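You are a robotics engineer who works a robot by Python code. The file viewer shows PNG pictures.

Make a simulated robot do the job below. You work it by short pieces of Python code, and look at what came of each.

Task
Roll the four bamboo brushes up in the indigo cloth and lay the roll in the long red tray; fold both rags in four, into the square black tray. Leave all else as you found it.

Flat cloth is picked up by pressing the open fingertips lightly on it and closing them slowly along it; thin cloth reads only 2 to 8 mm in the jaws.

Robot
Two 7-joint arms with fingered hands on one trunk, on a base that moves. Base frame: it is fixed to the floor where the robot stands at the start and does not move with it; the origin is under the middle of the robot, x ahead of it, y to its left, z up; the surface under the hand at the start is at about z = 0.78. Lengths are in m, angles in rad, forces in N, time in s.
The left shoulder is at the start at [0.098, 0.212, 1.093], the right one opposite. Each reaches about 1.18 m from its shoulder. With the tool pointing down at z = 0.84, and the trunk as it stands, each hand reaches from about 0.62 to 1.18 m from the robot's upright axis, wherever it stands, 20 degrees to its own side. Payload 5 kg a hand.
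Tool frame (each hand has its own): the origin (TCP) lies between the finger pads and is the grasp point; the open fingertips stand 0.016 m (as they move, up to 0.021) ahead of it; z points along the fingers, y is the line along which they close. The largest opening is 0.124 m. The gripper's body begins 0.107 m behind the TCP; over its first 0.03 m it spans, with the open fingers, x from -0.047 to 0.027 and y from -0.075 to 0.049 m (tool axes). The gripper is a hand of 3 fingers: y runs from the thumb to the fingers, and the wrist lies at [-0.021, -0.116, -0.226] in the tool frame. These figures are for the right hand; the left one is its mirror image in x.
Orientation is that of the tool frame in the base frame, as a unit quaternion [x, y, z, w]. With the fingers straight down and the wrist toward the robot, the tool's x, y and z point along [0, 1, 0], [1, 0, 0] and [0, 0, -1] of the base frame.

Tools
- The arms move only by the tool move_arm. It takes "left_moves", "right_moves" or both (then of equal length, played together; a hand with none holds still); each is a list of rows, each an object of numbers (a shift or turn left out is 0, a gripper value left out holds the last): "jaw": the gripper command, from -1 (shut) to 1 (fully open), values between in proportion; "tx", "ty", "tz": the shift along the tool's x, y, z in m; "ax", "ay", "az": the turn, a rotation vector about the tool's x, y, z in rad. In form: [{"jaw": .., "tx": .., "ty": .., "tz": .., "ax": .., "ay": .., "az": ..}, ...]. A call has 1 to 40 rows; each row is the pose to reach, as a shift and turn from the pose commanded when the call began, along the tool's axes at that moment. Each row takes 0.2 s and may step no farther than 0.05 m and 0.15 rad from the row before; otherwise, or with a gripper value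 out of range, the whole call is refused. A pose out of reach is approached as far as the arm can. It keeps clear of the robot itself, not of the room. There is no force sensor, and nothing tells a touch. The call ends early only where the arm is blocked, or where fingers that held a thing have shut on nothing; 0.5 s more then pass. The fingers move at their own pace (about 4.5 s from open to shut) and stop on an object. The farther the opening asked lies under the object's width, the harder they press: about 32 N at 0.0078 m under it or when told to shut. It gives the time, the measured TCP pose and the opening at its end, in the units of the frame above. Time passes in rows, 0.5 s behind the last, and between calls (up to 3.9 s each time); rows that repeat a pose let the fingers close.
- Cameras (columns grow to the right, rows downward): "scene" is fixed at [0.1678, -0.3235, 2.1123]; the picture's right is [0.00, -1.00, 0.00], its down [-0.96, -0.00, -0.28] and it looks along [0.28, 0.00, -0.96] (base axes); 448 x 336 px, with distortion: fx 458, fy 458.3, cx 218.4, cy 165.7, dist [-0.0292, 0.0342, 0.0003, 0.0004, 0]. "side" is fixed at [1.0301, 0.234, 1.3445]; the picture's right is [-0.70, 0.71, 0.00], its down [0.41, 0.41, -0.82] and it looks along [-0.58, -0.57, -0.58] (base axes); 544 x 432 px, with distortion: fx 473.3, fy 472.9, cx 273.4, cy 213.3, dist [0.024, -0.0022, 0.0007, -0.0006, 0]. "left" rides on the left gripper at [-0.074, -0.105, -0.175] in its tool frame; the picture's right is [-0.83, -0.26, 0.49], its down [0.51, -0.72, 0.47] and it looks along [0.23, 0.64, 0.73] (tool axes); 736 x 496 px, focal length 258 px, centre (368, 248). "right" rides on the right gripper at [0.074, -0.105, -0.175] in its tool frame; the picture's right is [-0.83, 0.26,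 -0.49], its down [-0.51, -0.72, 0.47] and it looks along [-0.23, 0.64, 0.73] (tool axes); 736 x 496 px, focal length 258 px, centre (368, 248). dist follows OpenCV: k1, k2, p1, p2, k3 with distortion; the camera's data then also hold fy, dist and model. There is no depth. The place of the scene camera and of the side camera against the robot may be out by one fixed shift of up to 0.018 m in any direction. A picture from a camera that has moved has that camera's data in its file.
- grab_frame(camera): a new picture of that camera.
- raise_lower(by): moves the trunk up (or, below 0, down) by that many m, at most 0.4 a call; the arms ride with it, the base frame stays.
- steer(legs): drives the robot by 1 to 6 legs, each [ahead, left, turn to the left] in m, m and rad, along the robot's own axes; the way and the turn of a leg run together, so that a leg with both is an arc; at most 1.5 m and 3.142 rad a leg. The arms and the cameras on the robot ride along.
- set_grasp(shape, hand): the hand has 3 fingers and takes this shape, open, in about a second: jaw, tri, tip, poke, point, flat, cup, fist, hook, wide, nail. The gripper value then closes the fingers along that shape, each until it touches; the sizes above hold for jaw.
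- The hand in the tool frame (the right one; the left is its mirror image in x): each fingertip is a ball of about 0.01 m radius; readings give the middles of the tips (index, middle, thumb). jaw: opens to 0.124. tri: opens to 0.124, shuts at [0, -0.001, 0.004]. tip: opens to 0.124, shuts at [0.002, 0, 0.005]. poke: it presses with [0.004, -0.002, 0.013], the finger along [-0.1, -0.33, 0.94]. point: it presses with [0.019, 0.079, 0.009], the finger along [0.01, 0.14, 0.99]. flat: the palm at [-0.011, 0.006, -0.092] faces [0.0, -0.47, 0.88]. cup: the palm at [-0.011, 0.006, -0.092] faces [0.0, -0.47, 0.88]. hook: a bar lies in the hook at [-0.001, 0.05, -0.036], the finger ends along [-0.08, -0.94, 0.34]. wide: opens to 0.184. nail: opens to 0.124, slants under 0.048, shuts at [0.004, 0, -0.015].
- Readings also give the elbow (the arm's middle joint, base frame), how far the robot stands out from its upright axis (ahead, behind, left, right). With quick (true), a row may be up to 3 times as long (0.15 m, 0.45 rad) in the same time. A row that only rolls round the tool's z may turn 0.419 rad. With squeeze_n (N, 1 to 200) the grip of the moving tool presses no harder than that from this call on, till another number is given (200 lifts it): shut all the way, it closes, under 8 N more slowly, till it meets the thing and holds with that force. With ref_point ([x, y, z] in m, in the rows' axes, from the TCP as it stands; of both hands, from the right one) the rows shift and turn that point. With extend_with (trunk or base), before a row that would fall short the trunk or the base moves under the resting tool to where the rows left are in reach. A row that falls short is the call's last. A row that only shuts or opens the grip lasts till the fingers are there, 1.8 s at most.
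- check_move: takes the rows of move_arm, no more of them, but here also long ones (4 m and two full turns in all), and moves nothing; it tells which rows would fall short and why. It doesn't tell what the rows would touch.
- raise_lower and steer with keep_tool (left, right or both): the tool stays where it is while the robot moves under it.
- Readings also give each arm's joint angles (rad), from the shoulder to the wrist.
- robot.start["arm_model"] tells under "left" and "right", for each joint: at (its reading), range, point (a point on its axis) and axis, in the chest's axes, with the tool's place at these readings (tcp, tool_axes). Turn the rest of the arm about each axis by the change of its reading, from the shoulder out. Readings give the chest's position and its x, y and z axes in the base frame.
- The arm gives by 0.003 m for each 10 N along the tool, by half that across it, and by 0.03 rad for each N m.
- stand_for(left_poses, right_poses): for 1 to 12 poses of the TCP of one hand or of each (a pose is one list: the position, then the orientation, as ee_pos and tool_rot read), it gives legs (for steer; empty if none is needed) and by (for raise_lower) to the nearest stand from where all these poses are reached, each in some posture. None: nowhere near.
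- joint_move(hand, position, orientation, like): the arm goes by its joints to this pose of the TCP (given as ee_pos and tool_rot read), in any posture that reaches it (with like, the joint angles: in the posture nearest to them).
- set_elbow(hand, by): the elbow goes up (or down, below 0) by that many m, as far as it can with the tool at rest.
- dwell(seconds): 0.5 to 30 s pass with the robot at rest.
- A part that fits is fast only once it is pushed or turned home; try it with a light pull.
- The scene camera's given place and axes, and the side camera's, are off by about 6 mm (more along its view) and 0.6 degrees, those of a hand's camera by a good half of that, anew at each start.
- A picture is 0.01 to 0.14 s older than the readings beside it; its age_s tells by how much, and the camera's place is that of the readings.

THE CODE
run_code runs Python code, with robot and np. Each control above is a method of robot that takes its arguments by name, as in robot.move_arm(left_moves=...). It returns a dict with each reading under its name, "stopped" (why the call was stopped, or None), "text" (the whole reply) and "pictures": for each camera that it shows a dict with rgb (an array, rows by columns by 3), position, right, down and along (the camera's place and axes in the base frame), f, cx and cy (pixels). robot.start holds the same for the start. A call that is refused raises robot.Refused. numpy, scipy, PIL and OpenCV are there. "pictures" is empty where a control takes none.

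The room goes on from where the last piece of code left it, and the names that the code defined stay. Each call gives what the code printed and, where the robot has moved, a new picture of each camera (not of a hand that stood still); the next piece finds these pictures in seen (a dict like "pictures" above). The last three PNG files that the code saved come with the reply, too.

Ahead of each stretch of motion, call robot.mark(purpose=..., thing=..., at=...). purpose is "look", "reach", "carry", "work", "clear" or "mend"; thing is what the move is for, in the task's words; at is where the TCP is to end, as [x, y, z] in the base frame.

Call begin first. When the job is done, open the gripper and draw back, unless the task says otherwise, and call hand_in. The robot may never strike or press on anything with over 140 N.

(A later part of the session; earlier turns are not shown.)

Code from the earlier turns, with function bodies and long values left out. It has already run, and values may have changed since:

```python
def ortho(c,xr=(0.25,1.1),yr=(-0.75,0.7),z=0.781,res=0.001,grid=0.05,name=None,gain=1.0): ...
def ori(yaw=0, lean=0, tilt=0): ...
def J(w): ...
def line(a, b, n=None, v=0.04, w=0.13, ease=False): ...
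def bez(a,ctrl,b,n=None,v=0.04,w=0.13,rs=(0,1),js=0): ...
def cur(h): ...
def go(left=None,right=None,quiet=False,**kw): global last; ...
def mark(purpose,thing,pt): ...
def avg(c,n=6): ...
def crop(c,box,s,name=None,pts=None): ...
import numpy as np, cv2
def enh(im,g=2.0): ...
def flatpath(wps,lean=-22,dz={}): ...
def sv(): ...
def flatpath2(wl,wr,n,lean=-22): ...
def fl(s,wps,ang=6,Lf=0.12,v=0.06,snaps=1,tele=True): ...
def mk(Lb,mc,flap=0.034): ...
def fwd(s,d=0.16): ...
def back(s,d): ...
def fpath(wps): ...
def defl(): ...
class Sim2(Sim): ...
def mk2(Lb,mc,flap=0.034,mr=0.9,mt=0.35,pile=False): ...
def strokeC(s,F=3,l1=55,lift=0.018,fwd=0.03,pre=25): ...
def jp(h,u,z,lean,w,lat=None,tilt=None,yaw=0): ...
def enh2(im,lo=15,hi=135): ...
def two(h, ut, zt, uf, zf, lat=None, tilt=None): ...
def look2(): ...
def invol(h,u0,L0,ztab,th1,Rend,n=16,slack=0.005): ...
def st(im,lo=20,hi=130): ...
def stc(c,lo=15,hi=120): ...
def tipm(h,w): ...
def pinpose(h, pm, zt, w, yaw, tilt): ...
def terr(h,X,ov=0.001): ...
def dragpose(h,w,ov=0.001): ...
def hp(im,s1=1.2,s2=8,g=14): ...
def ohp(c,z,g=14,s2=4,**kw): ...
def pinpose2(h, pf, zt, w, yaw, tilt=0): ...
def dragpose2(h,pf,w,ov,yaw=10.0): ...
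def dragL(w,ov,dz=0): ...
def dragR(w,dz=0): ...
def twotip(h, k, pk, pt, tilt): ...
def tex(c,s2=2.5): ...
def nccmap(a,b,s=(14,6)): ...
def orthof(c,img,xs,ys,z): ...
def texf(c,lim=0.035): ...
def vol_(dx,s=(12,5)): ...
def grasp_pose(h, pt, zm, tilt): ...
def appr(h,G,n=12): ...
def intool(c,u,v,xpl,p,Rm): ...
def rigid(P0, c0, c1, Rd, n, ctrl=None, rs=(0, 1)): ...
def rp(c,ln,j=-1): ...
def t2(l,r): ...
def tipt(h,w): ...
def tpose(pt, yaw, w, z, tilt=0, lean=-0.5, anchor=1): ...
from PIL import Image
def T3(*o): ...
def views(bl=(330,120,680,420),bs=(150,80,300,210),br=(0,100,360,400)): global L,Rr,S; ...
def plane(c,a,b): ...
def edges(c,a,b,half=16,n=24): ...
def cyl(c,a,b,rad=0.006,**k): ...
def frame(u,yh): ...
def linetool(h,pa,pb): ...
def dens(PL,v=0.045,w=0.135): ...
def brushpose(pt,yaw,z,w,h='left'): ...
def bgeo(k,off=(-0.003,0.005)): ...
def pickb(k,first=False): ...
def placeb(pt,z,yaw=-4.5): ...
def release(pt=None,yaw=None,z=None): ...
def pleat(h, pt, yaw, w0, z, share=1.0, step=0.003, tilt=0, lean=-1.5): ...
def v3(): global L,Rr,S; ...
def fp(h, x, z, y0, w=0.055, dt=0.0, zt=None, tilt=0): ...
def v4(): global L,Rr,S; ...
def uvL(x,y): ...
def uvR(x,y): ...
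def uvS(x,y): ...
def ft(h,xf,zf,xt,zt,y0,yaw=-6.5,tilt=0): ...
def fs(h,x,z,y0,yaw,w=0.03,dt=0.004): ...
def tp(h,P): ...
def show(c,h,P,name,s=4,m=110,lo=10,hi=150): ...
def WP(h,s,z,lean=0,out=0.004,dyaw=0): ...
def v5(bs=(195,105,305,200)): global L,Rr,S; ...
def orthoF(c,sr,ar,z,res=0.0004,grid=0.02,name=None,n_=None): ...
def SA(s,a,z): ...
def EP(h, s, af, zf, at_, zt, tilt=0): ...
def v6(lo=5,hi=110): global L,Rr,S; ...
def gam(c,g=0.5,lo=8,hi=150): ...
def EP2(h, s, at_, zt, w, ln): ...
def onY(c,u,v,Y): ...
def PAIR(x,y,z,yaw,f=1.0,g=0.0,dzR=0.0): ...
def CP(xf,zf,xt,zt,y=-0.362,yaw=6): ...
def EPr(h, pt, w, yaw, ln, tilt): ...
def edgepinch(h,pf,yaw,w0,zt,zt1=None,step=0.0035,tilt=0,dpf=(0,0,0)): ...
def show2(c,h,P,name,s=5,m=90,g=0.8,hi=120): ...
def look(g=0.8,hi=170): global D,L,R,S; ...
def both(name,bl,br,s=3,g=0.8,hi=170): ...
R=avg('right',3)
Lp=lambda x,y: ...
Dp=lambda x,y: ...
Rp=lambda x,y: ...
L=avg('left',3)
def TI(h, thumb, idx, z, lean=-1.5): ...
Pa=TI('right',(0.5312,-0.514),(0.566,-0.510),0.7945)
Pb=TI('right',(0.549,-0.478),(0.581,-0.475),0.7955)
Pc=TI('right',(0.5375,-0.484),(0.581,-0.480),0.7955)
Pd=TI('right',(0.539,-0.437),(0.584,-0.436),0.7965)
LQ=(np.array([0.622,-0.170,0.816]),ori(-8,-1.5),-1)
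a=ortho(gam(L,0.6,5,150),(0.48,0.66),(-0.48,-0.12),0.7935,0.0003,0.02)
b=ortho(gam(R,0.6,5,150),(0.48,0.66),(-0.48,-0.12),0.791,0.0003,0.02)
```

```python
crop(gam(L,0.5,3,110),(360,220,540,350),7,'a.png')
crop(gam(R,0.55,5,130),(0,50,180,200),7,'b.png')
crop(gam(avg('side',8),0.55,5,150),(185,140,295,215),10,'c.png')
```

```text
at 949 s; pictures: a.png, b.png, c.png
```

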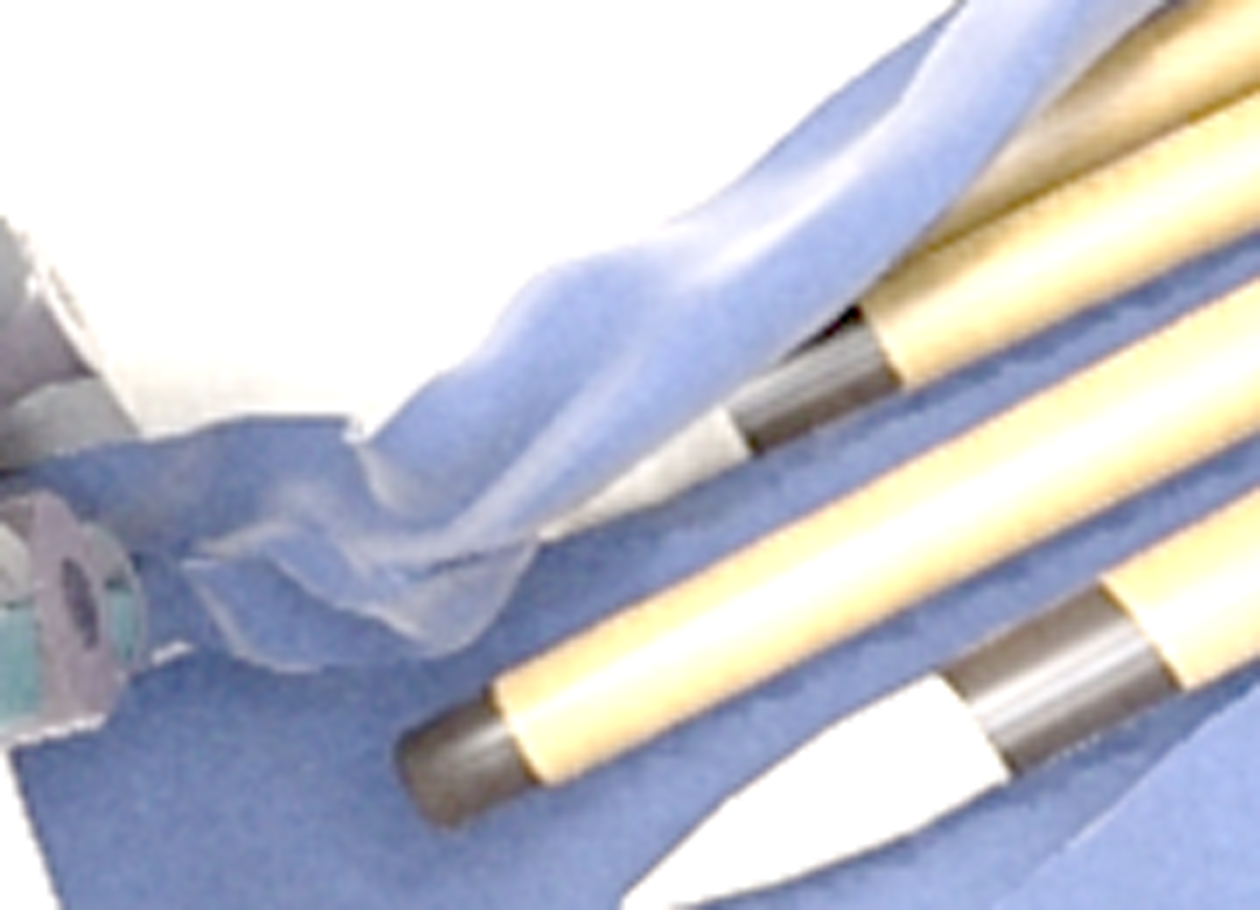

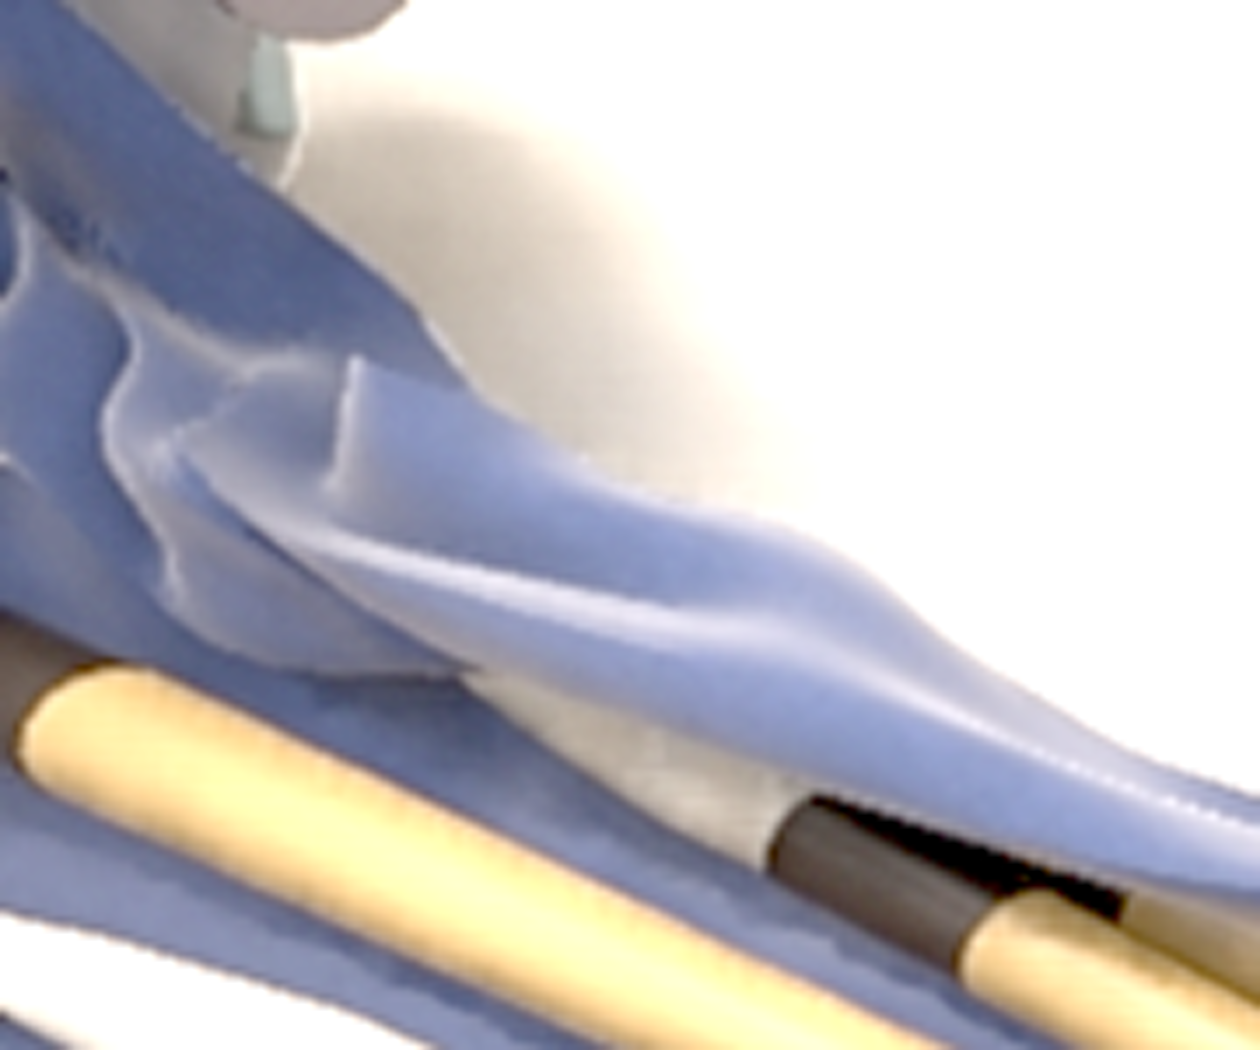

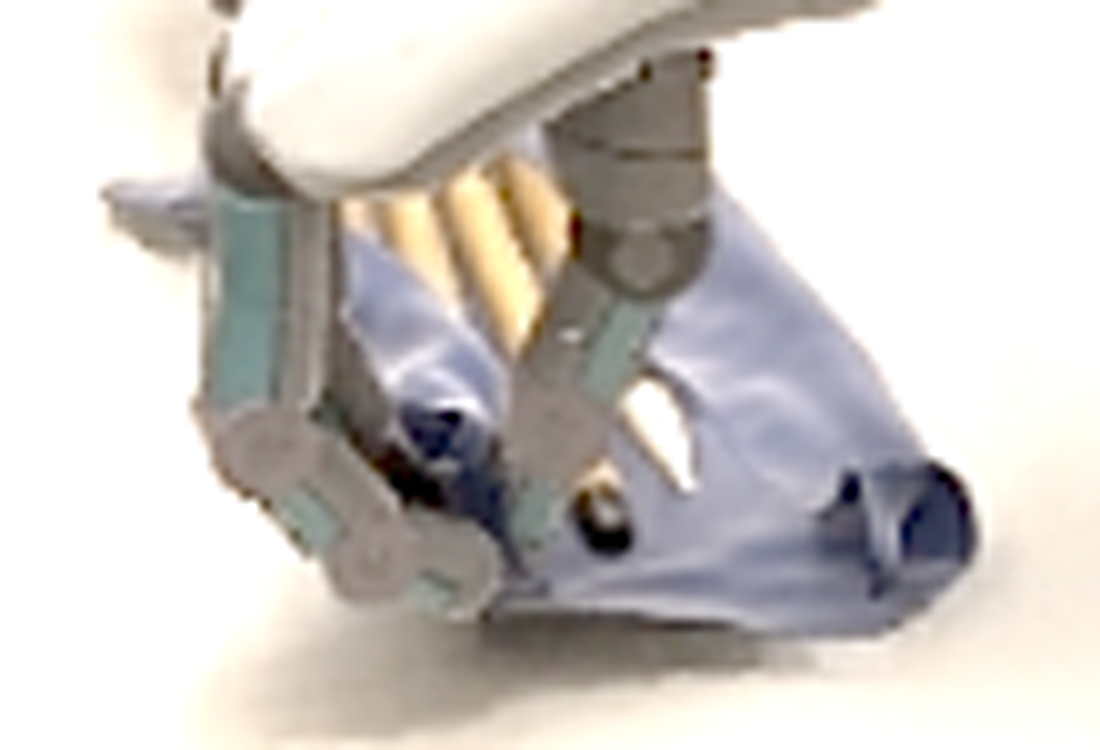

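```python
p,Rm,_=cur('left');P1=(np.array([0.626,-0.168,0.803]),Rm,-1)
H=(np.array([0.628,-0.165,0.848]),ori(-30,-1.5),J(0.034))
mark('mend','indigo cloth',H[0])
o=(P1[0],Rm,J(0.034))
r=go(left=line(cur('left'),P1,n=2)+[(P1[0],Rm,J(0.016)),o]+bez(o,[P1[0]+[0,0,0.03]],H,n=6,rs=(0.3,1)))
look()
crop(gam(L,0.5,3,110),(320,200,520,400),6,'a.png')
crop(gam(R,0.55,5,130),(0,20,200,200),6,'b.png')
crop(gam(avg('side',8),0.55,5,150),(185,140,295,215),10,'c.png')
```

```text
t 952.5 left at [ 0.6279 -0.1643  0.8482] err mm [-0.1  0.7  0.2] rot [-0.001  0.002  0.   ] w 0.0306 tips [[-0.0081, 0.0266, 0.0048], [0.015, 0.0274, 0.0047], [-0.0001, -0.0275, 0.0045]]
at 953 s; pictures: scene, left, side, a.png, b.png, c.png
```

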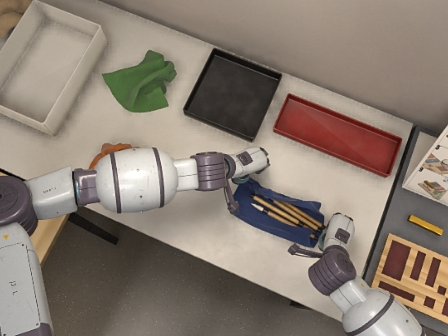

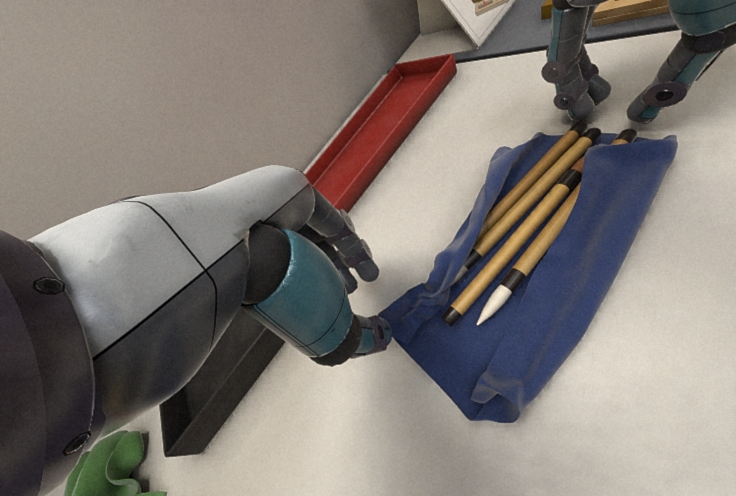

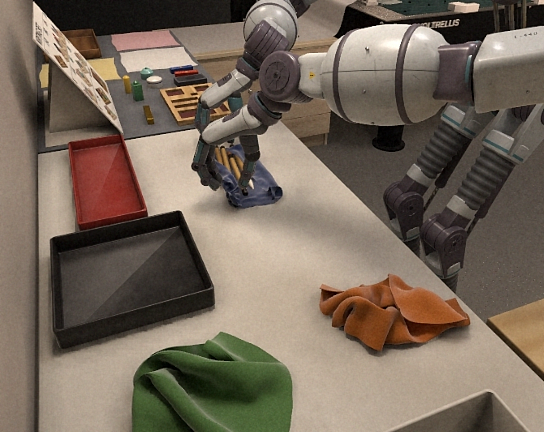

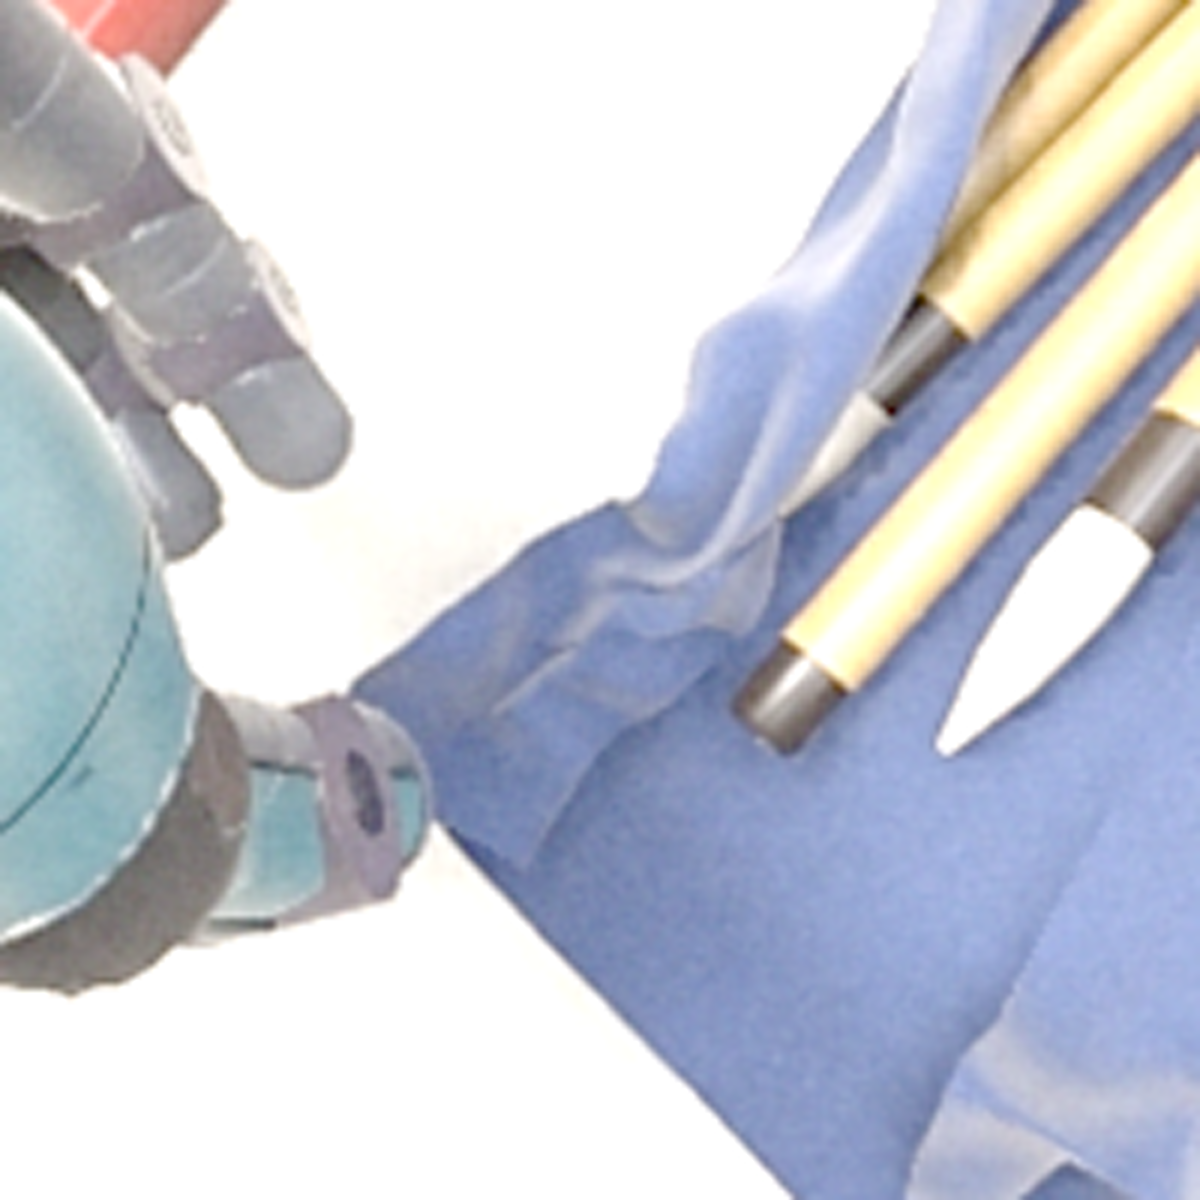

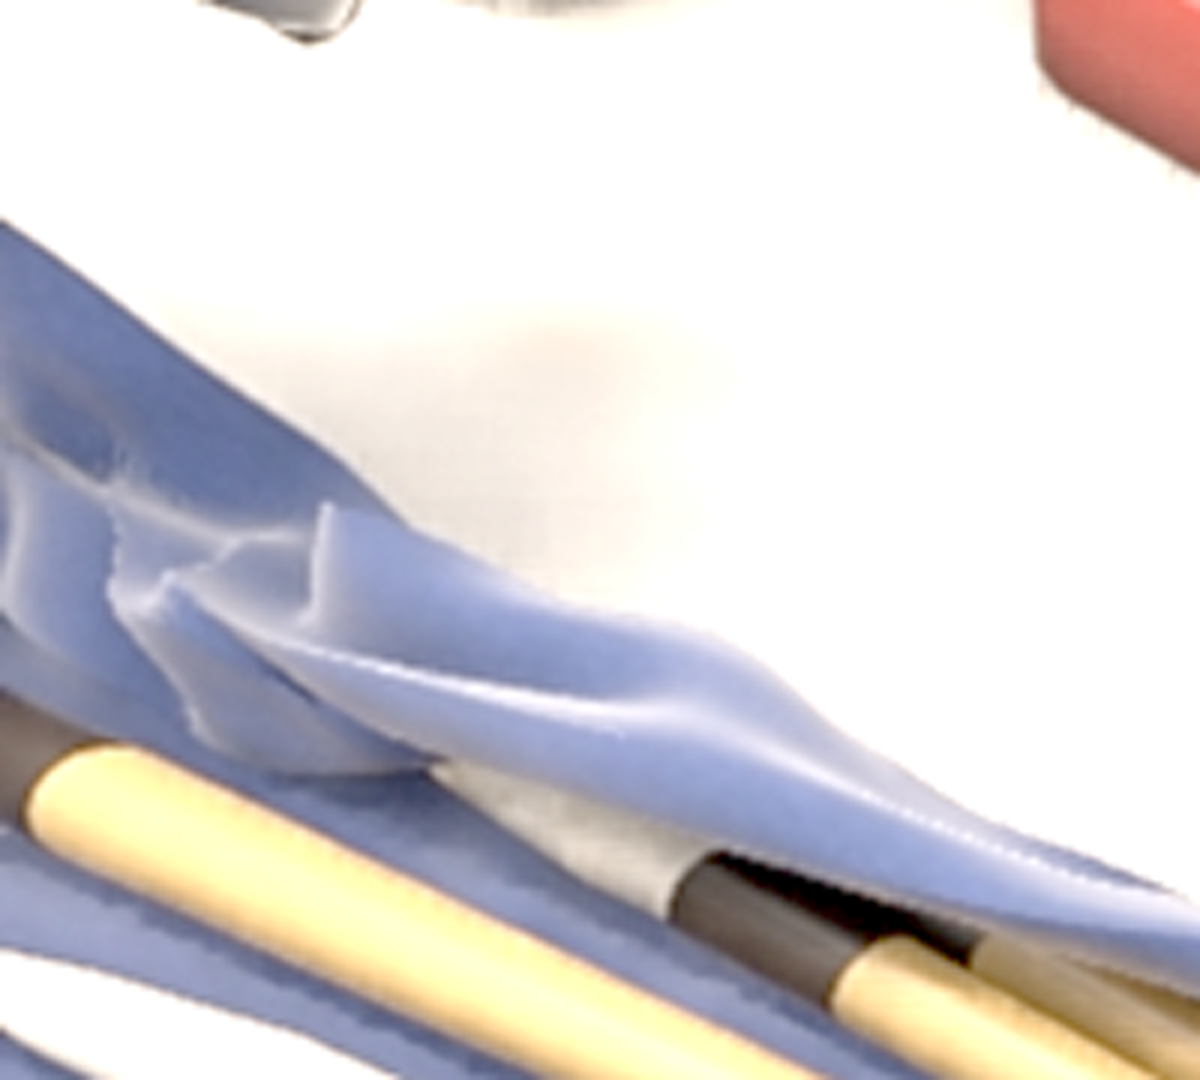

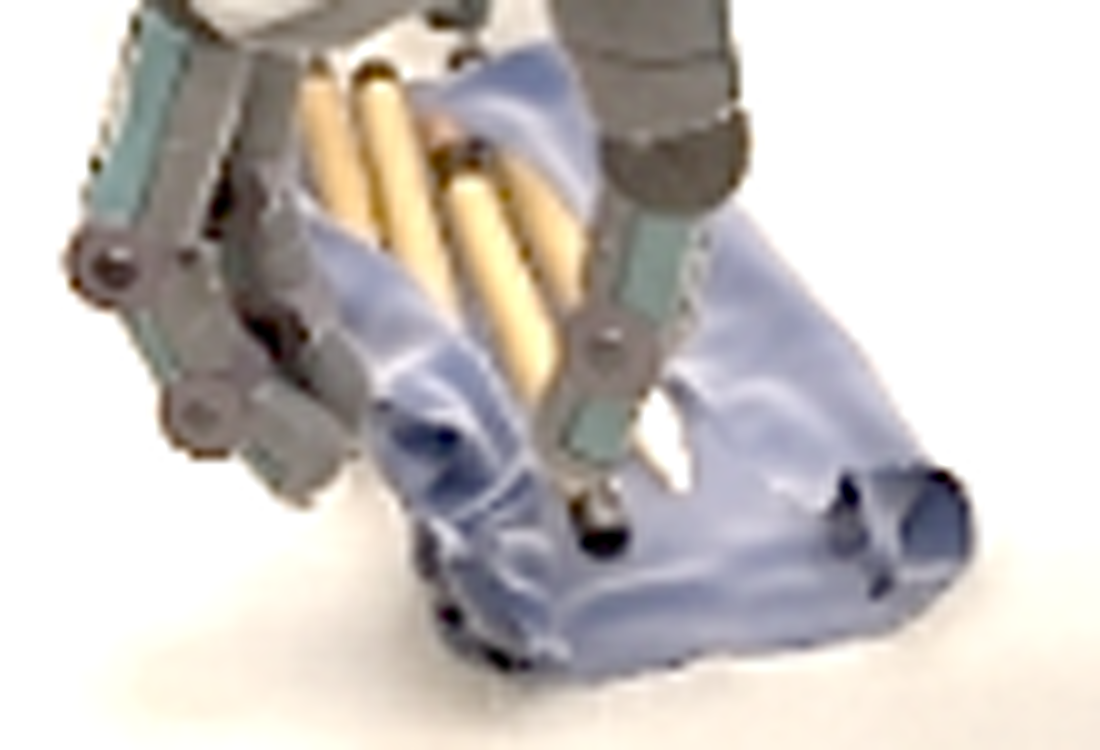

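```python
D=avg('side',10)
Lp=lambda x,y:(L,320+x/6-.5,200+y/6-.5)
Dp=lambda x,y:(D,185+x/10-.5+2.0,140+y/10-.5-0.2)
Rp=lambda x,y:(R,x/6-.5,20+y/6-.5)
print('b2 end check',T3(Lp(770,715),Dp(603,535)),'tip b1',T3(Lp(943,750),Dp(685,488)))
print('corner',T3(Lp(530,865),Dp(555,650)))
print('peak',T3(Lp(618,502),Rp(328,508)))
print('knot',T3(Lp(738,632),Rp(200,735)),T3(Lp(700,625),Rp(115,595)),T3(Lp(780,520),Rp(435,768)))
a=ortho(gam(L,0.5,3,110),(0.52,0.67),(-0.28,-0.12),0.792,0.00016,0.01,name='a.png')
crop(gam(D,0.5,3,110),(220,175,270,215),20,'b.png')
ortho(gam(avg('scene',10),0.5,5,140),(0.48,0.68),(-0.45,-0.12),0.79,0.0003,name='c.png');
```

```text
b2 end check (array([ 0.5844, -0.1943,  0.79  ]), [0.0014, 0.0014]) tip b1 (array([ 0.5619, -0.2034,  0.7913]), [0.0011, 0.0011])
corner (array([ 0.6055, -0.1564,  0.7879]), [0.0014, 0.0014])
peak (array([ 0.6134, -0.2073,  0.8097]), [0.0015, 0.0015])
knot (array([ 0.5956, -0.2028,  0.7895]), [0.0013, 0.0013]) (array([ 0.5965, -0.1994,  0.8026]), [0.0, 0.0]) (array([ 0.5987, -0.2206,  0.7939]), [0.0006, 0.0006])
at 953 s; pictures: a.png, b.png, c.png
```

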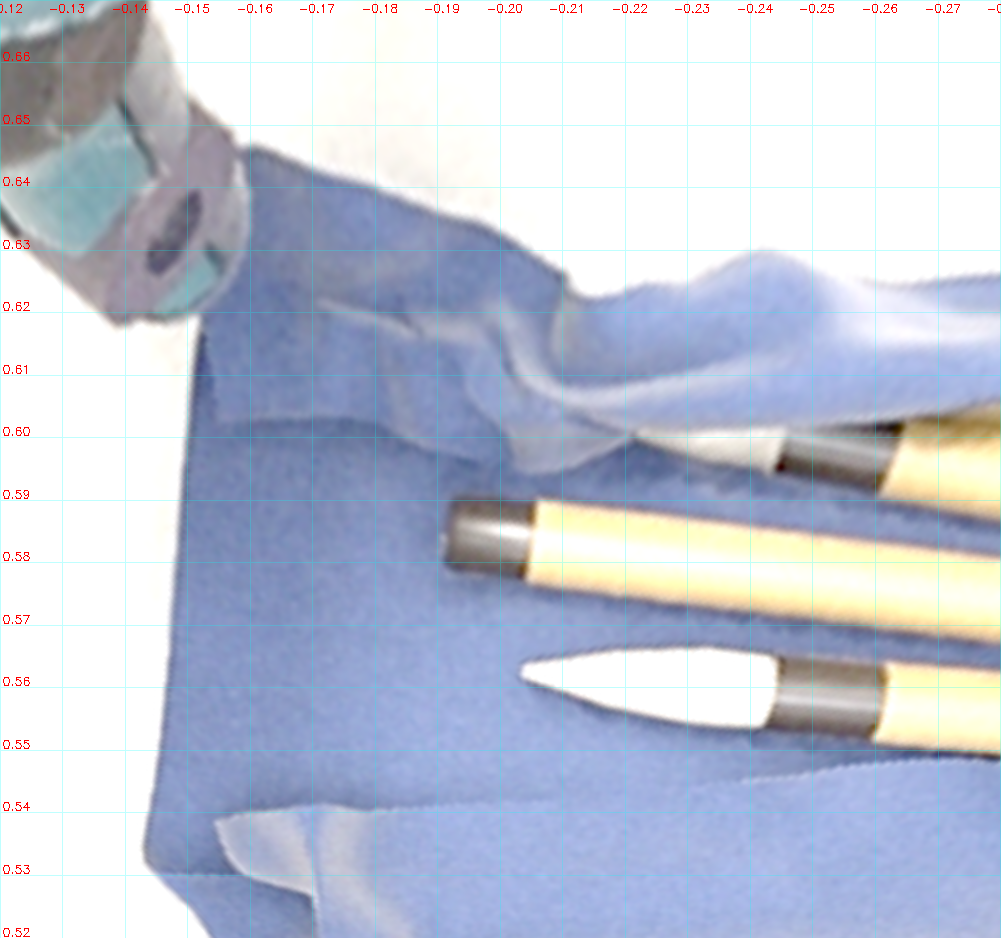

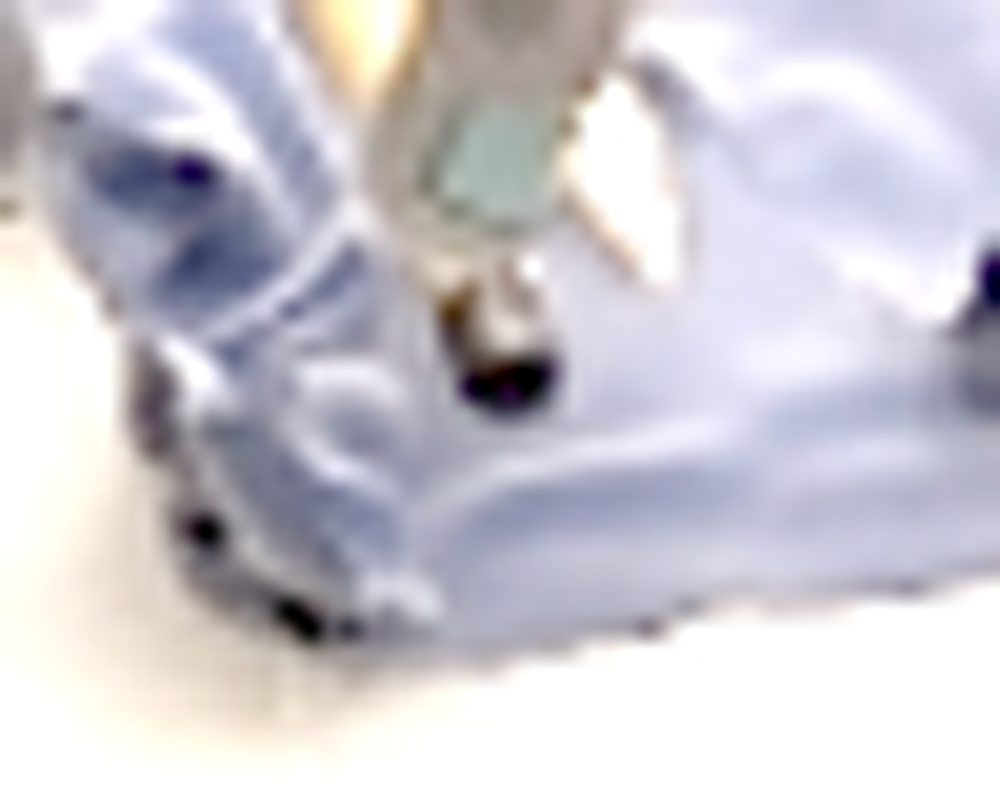

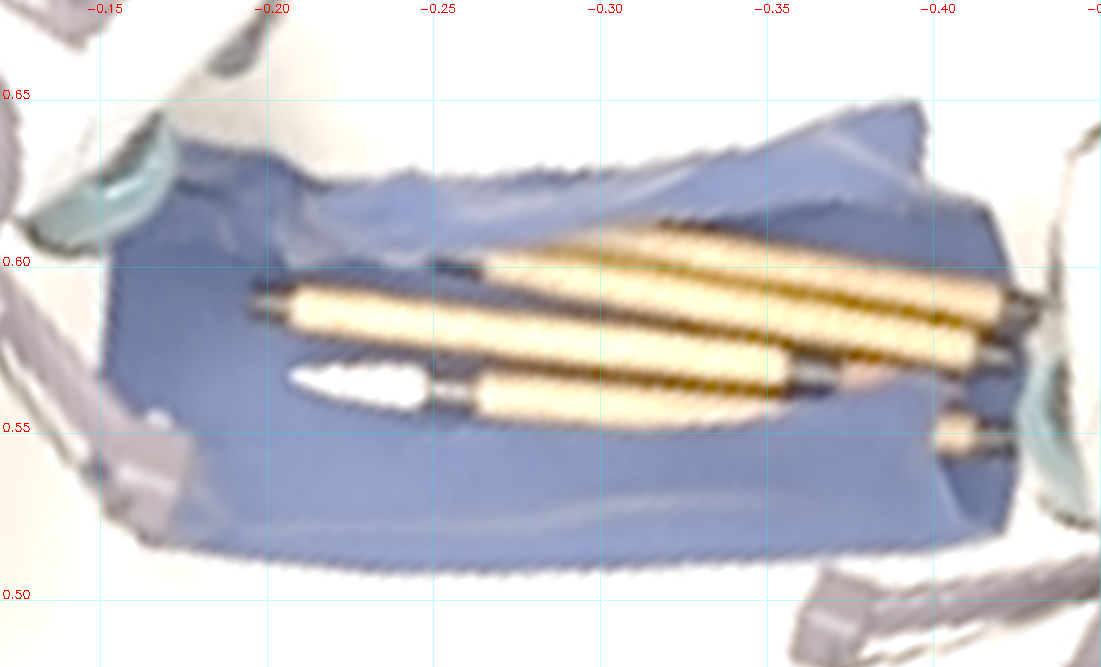

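```python
crop(gam(L,0.55,3,130),(470,110,700,260),6,'a.png')
crop(gam(R,0.6,5,140),(220,190,390,380),6,'b.png')
crop(gam(L,0.5,3,110),(440,340,560,440),10,'c.png')
```

```text
at 953 s; pictures: a.png, b.png, c.png
```

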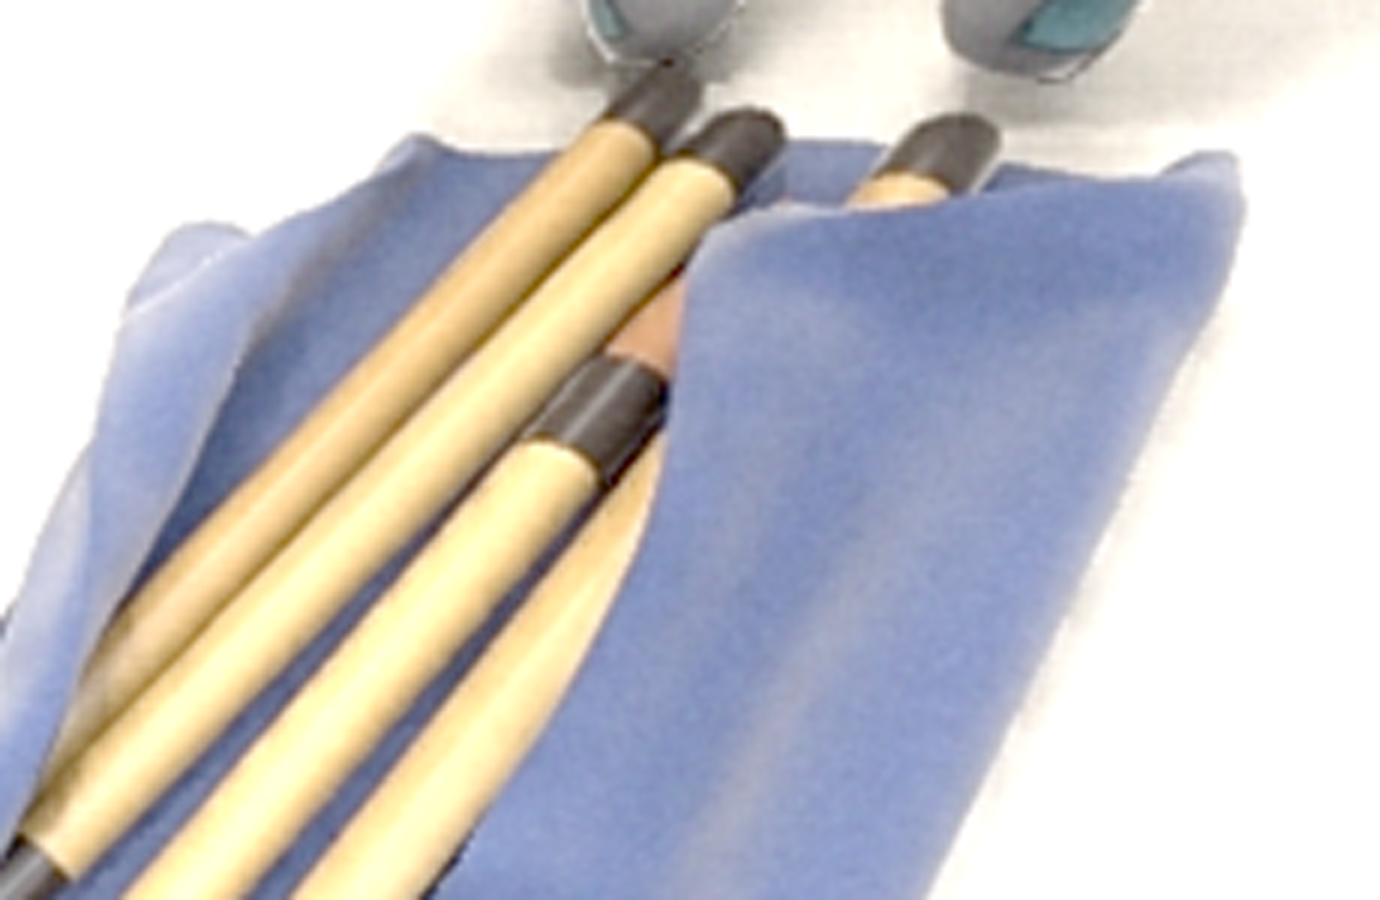

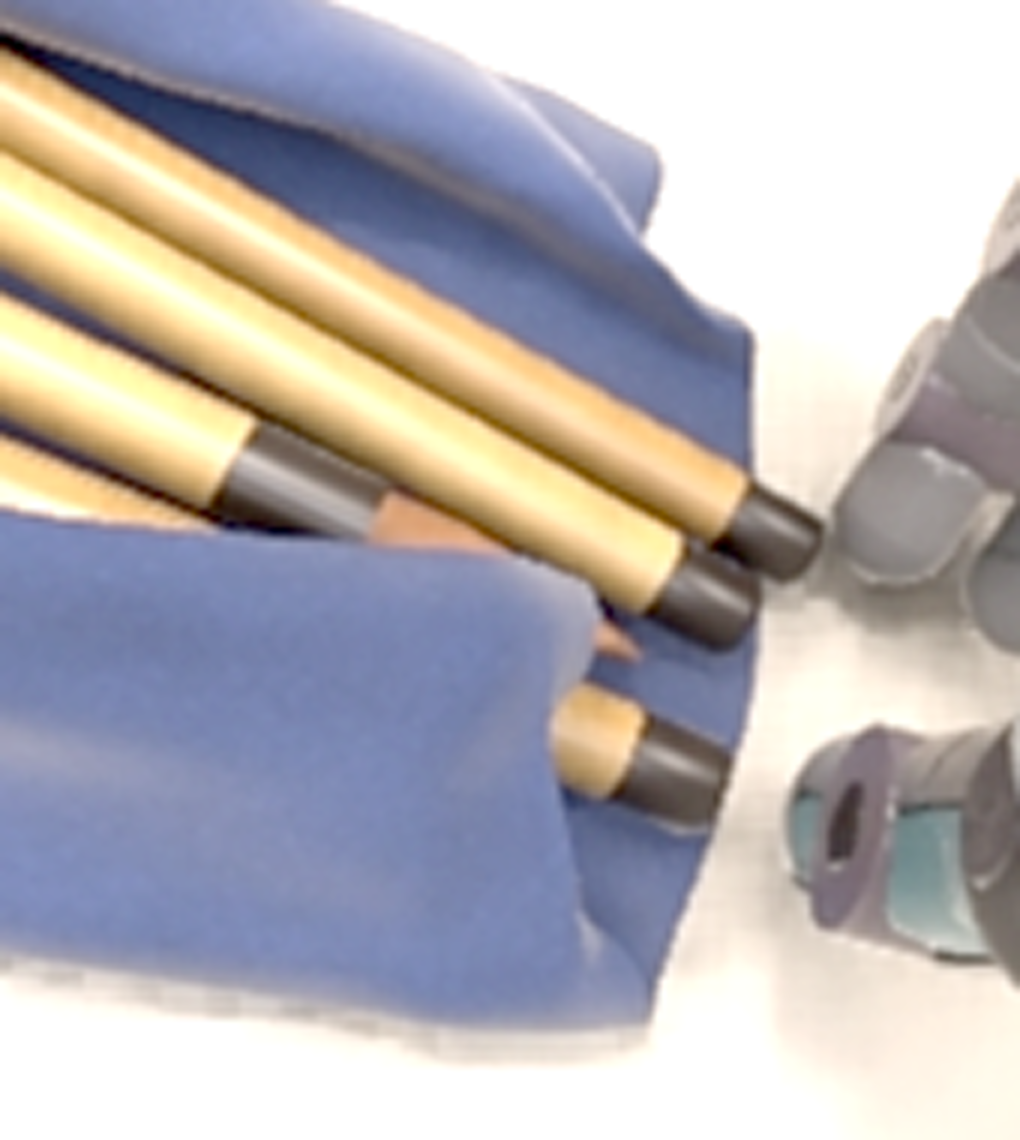

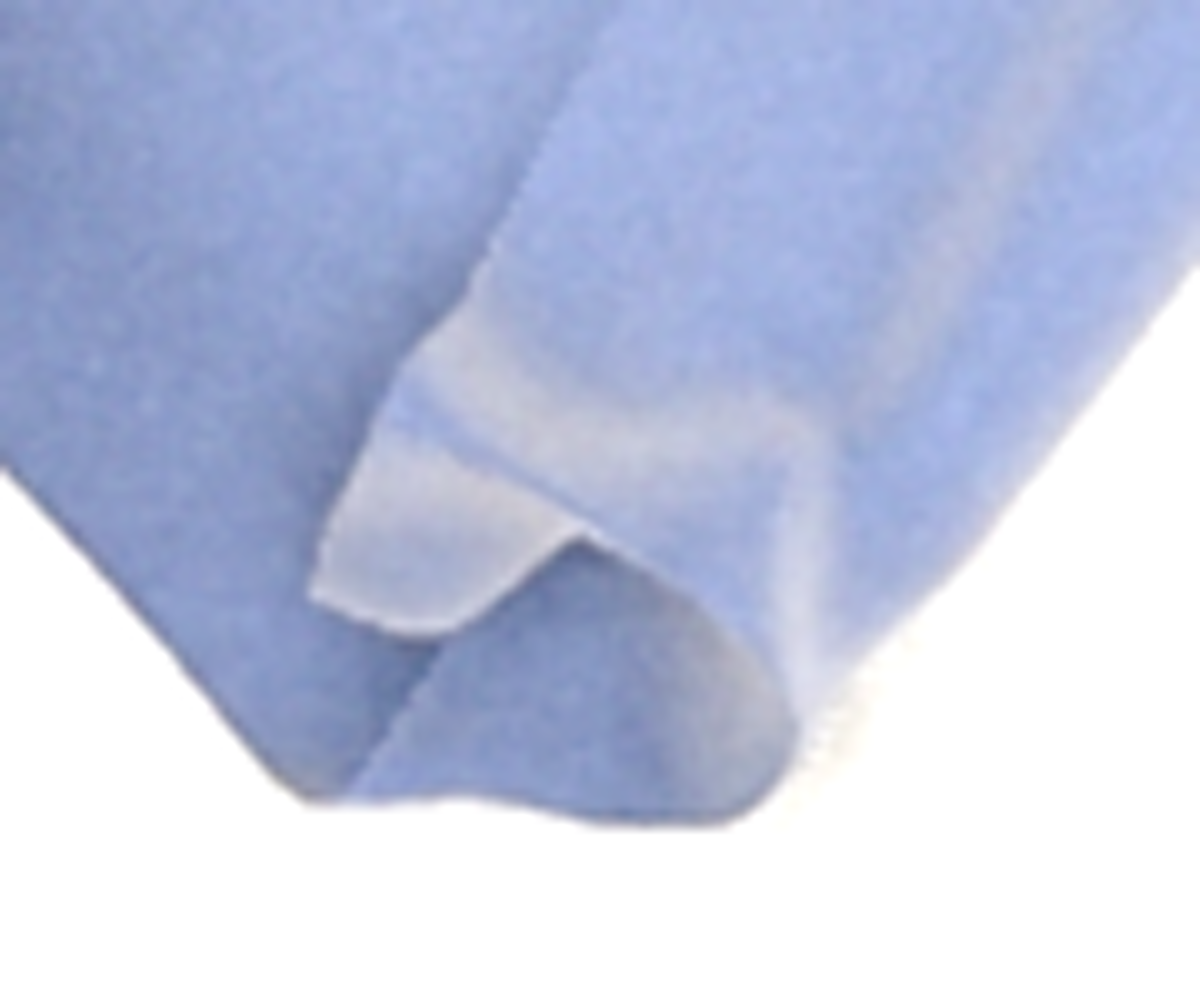

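```python
La=lambda x,y:(L,470+x/6-.5,110+y/6-.5);Rb=lambda x,y:(R,220+x/6-.5,190+y/6-.5);Lc=lambda x,y:(L,440+x/10-.5,340+y/10-.5)
print('A right corner',T3(La(715,232),Rb(592,582)))
print('A right edge',T3(La(900,208),Rb(552,720)),T3(La(1160,180),Rb(585,920)),T3(La(1235,155),Rb(650,1022)))
print('B right corner',T3(La(245,232),Rb(660,160)),'fold end',T3(La(420,135),Rb(750,330)))
print('b1 end',T3(La(960,140),Rb(700,790)))
print('A left corner',T3(Lc(312,598),Dp(878,592)),'ridge',T3(Lc(410,380),Dp(848,480)),T3(Lc(580,535),Dp(875,480)))
```

```text
A right corner (array([ 0.5633, -0.397 ,  0.7929]), [0.0007, 0.0007])
A right edge (array([ 0.541 , -0.3942,  0.8019]), [0.0019, 0.0019]) (array([ 0.5189, -0.4029,  0.8016]), [0.0007, 0.0007]) (array([ 0.5133, -0.416 ,  0.7935]), [0.0018, 0.0018])
B right corner (array([ 0.6324, -0.3897,  0.7946]), [0.0024, 0.0024]) fold end (array([ 0.6114, -0.4112,  0.795 ]), [0.0008, 0.0008])
b1 end (array([ 0.5415, -0.4174,  0.7927]), [0.0015, 0.0015])
A left corner (array([ 0.5374, -0.1532,  0.7886]), [0.0018, 0.0018]) ridge (array([ 0.5366, -0.1709,  0.8063]), [0.0013, 0.0013]) (array([ 0.5269, -0.1708,  0.8034]), [0.002, 0.002])
at 953 s; pictures: none, as the robot has not moved
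```

```python
d0,cl=edgepinch('left',(0.634,-0.173,0.7945),-6,0.027,0.7980,zt1=0.7990,step=0.003)
print(tp('left',d0),tp('left',cl[-1]))
mark('mend','indigo cloth',cl[-1][0])
hv=(d0[0]+[0,0,0.012],d0[1],d0[2])
r=go(left=bez(cur('left'),[d0[0]+[0,0,0.025]],d0,n=7)+cl+[cl[-1]],squeeze_n=25)
Q=(cl[-1][0]+[0.012,0.008,0.022],ori(-8,-1.5),-1)
r=go(left=line(cur('left'),Q,n=5,ease=True))
look()
crop(gam(L,0.5,3,110),(320,180,540,400),5,'a.png')
crop(gam(R,0.55,5,130),(0,20,200,200),6,'b.png')
crop(gam(avg('side',8),0.55,5,150),(185,140,295,215),10,'c.png')
```

```text
[[ 0.6324 -0.1856  0.7945]
 [ 0.6356 -0.1604  0.7945]
 [ 0.5862 -0.1717  0.798 ]] [[ 0.6324 -0.1856  0.7945]
 [ 0.6356 -0.1604  0.7945]
 [ 0.6134 -0.1745  0.799 ]]
t 956.4 left at [ 0.6245 -0.1752  0.8019] err mm [-0.4  0.5  0.8] rot [-0.004 -0.001  0.   ] w 0.0048 tips [[-0.0097, 0.0112, 0.0047], [0.0167, 0.0077, 0.002], [-0.0005, -0.0051, 0.0003]]
t 958.1 left at [ 0.6364 -0.168   0.823 ] err mm [-0.5 -0.3 -0.1] rot [-0.002  0.005  0.004] w 0.0034 tips [[-0.0071, 0.0116, 0.0052], [0.015, 0.0074, 0.0029], [-0.0003, -0.0043, 0.0015]]
at 958 s; pictures: scene, left, side, a.png, b.png, c.png
```

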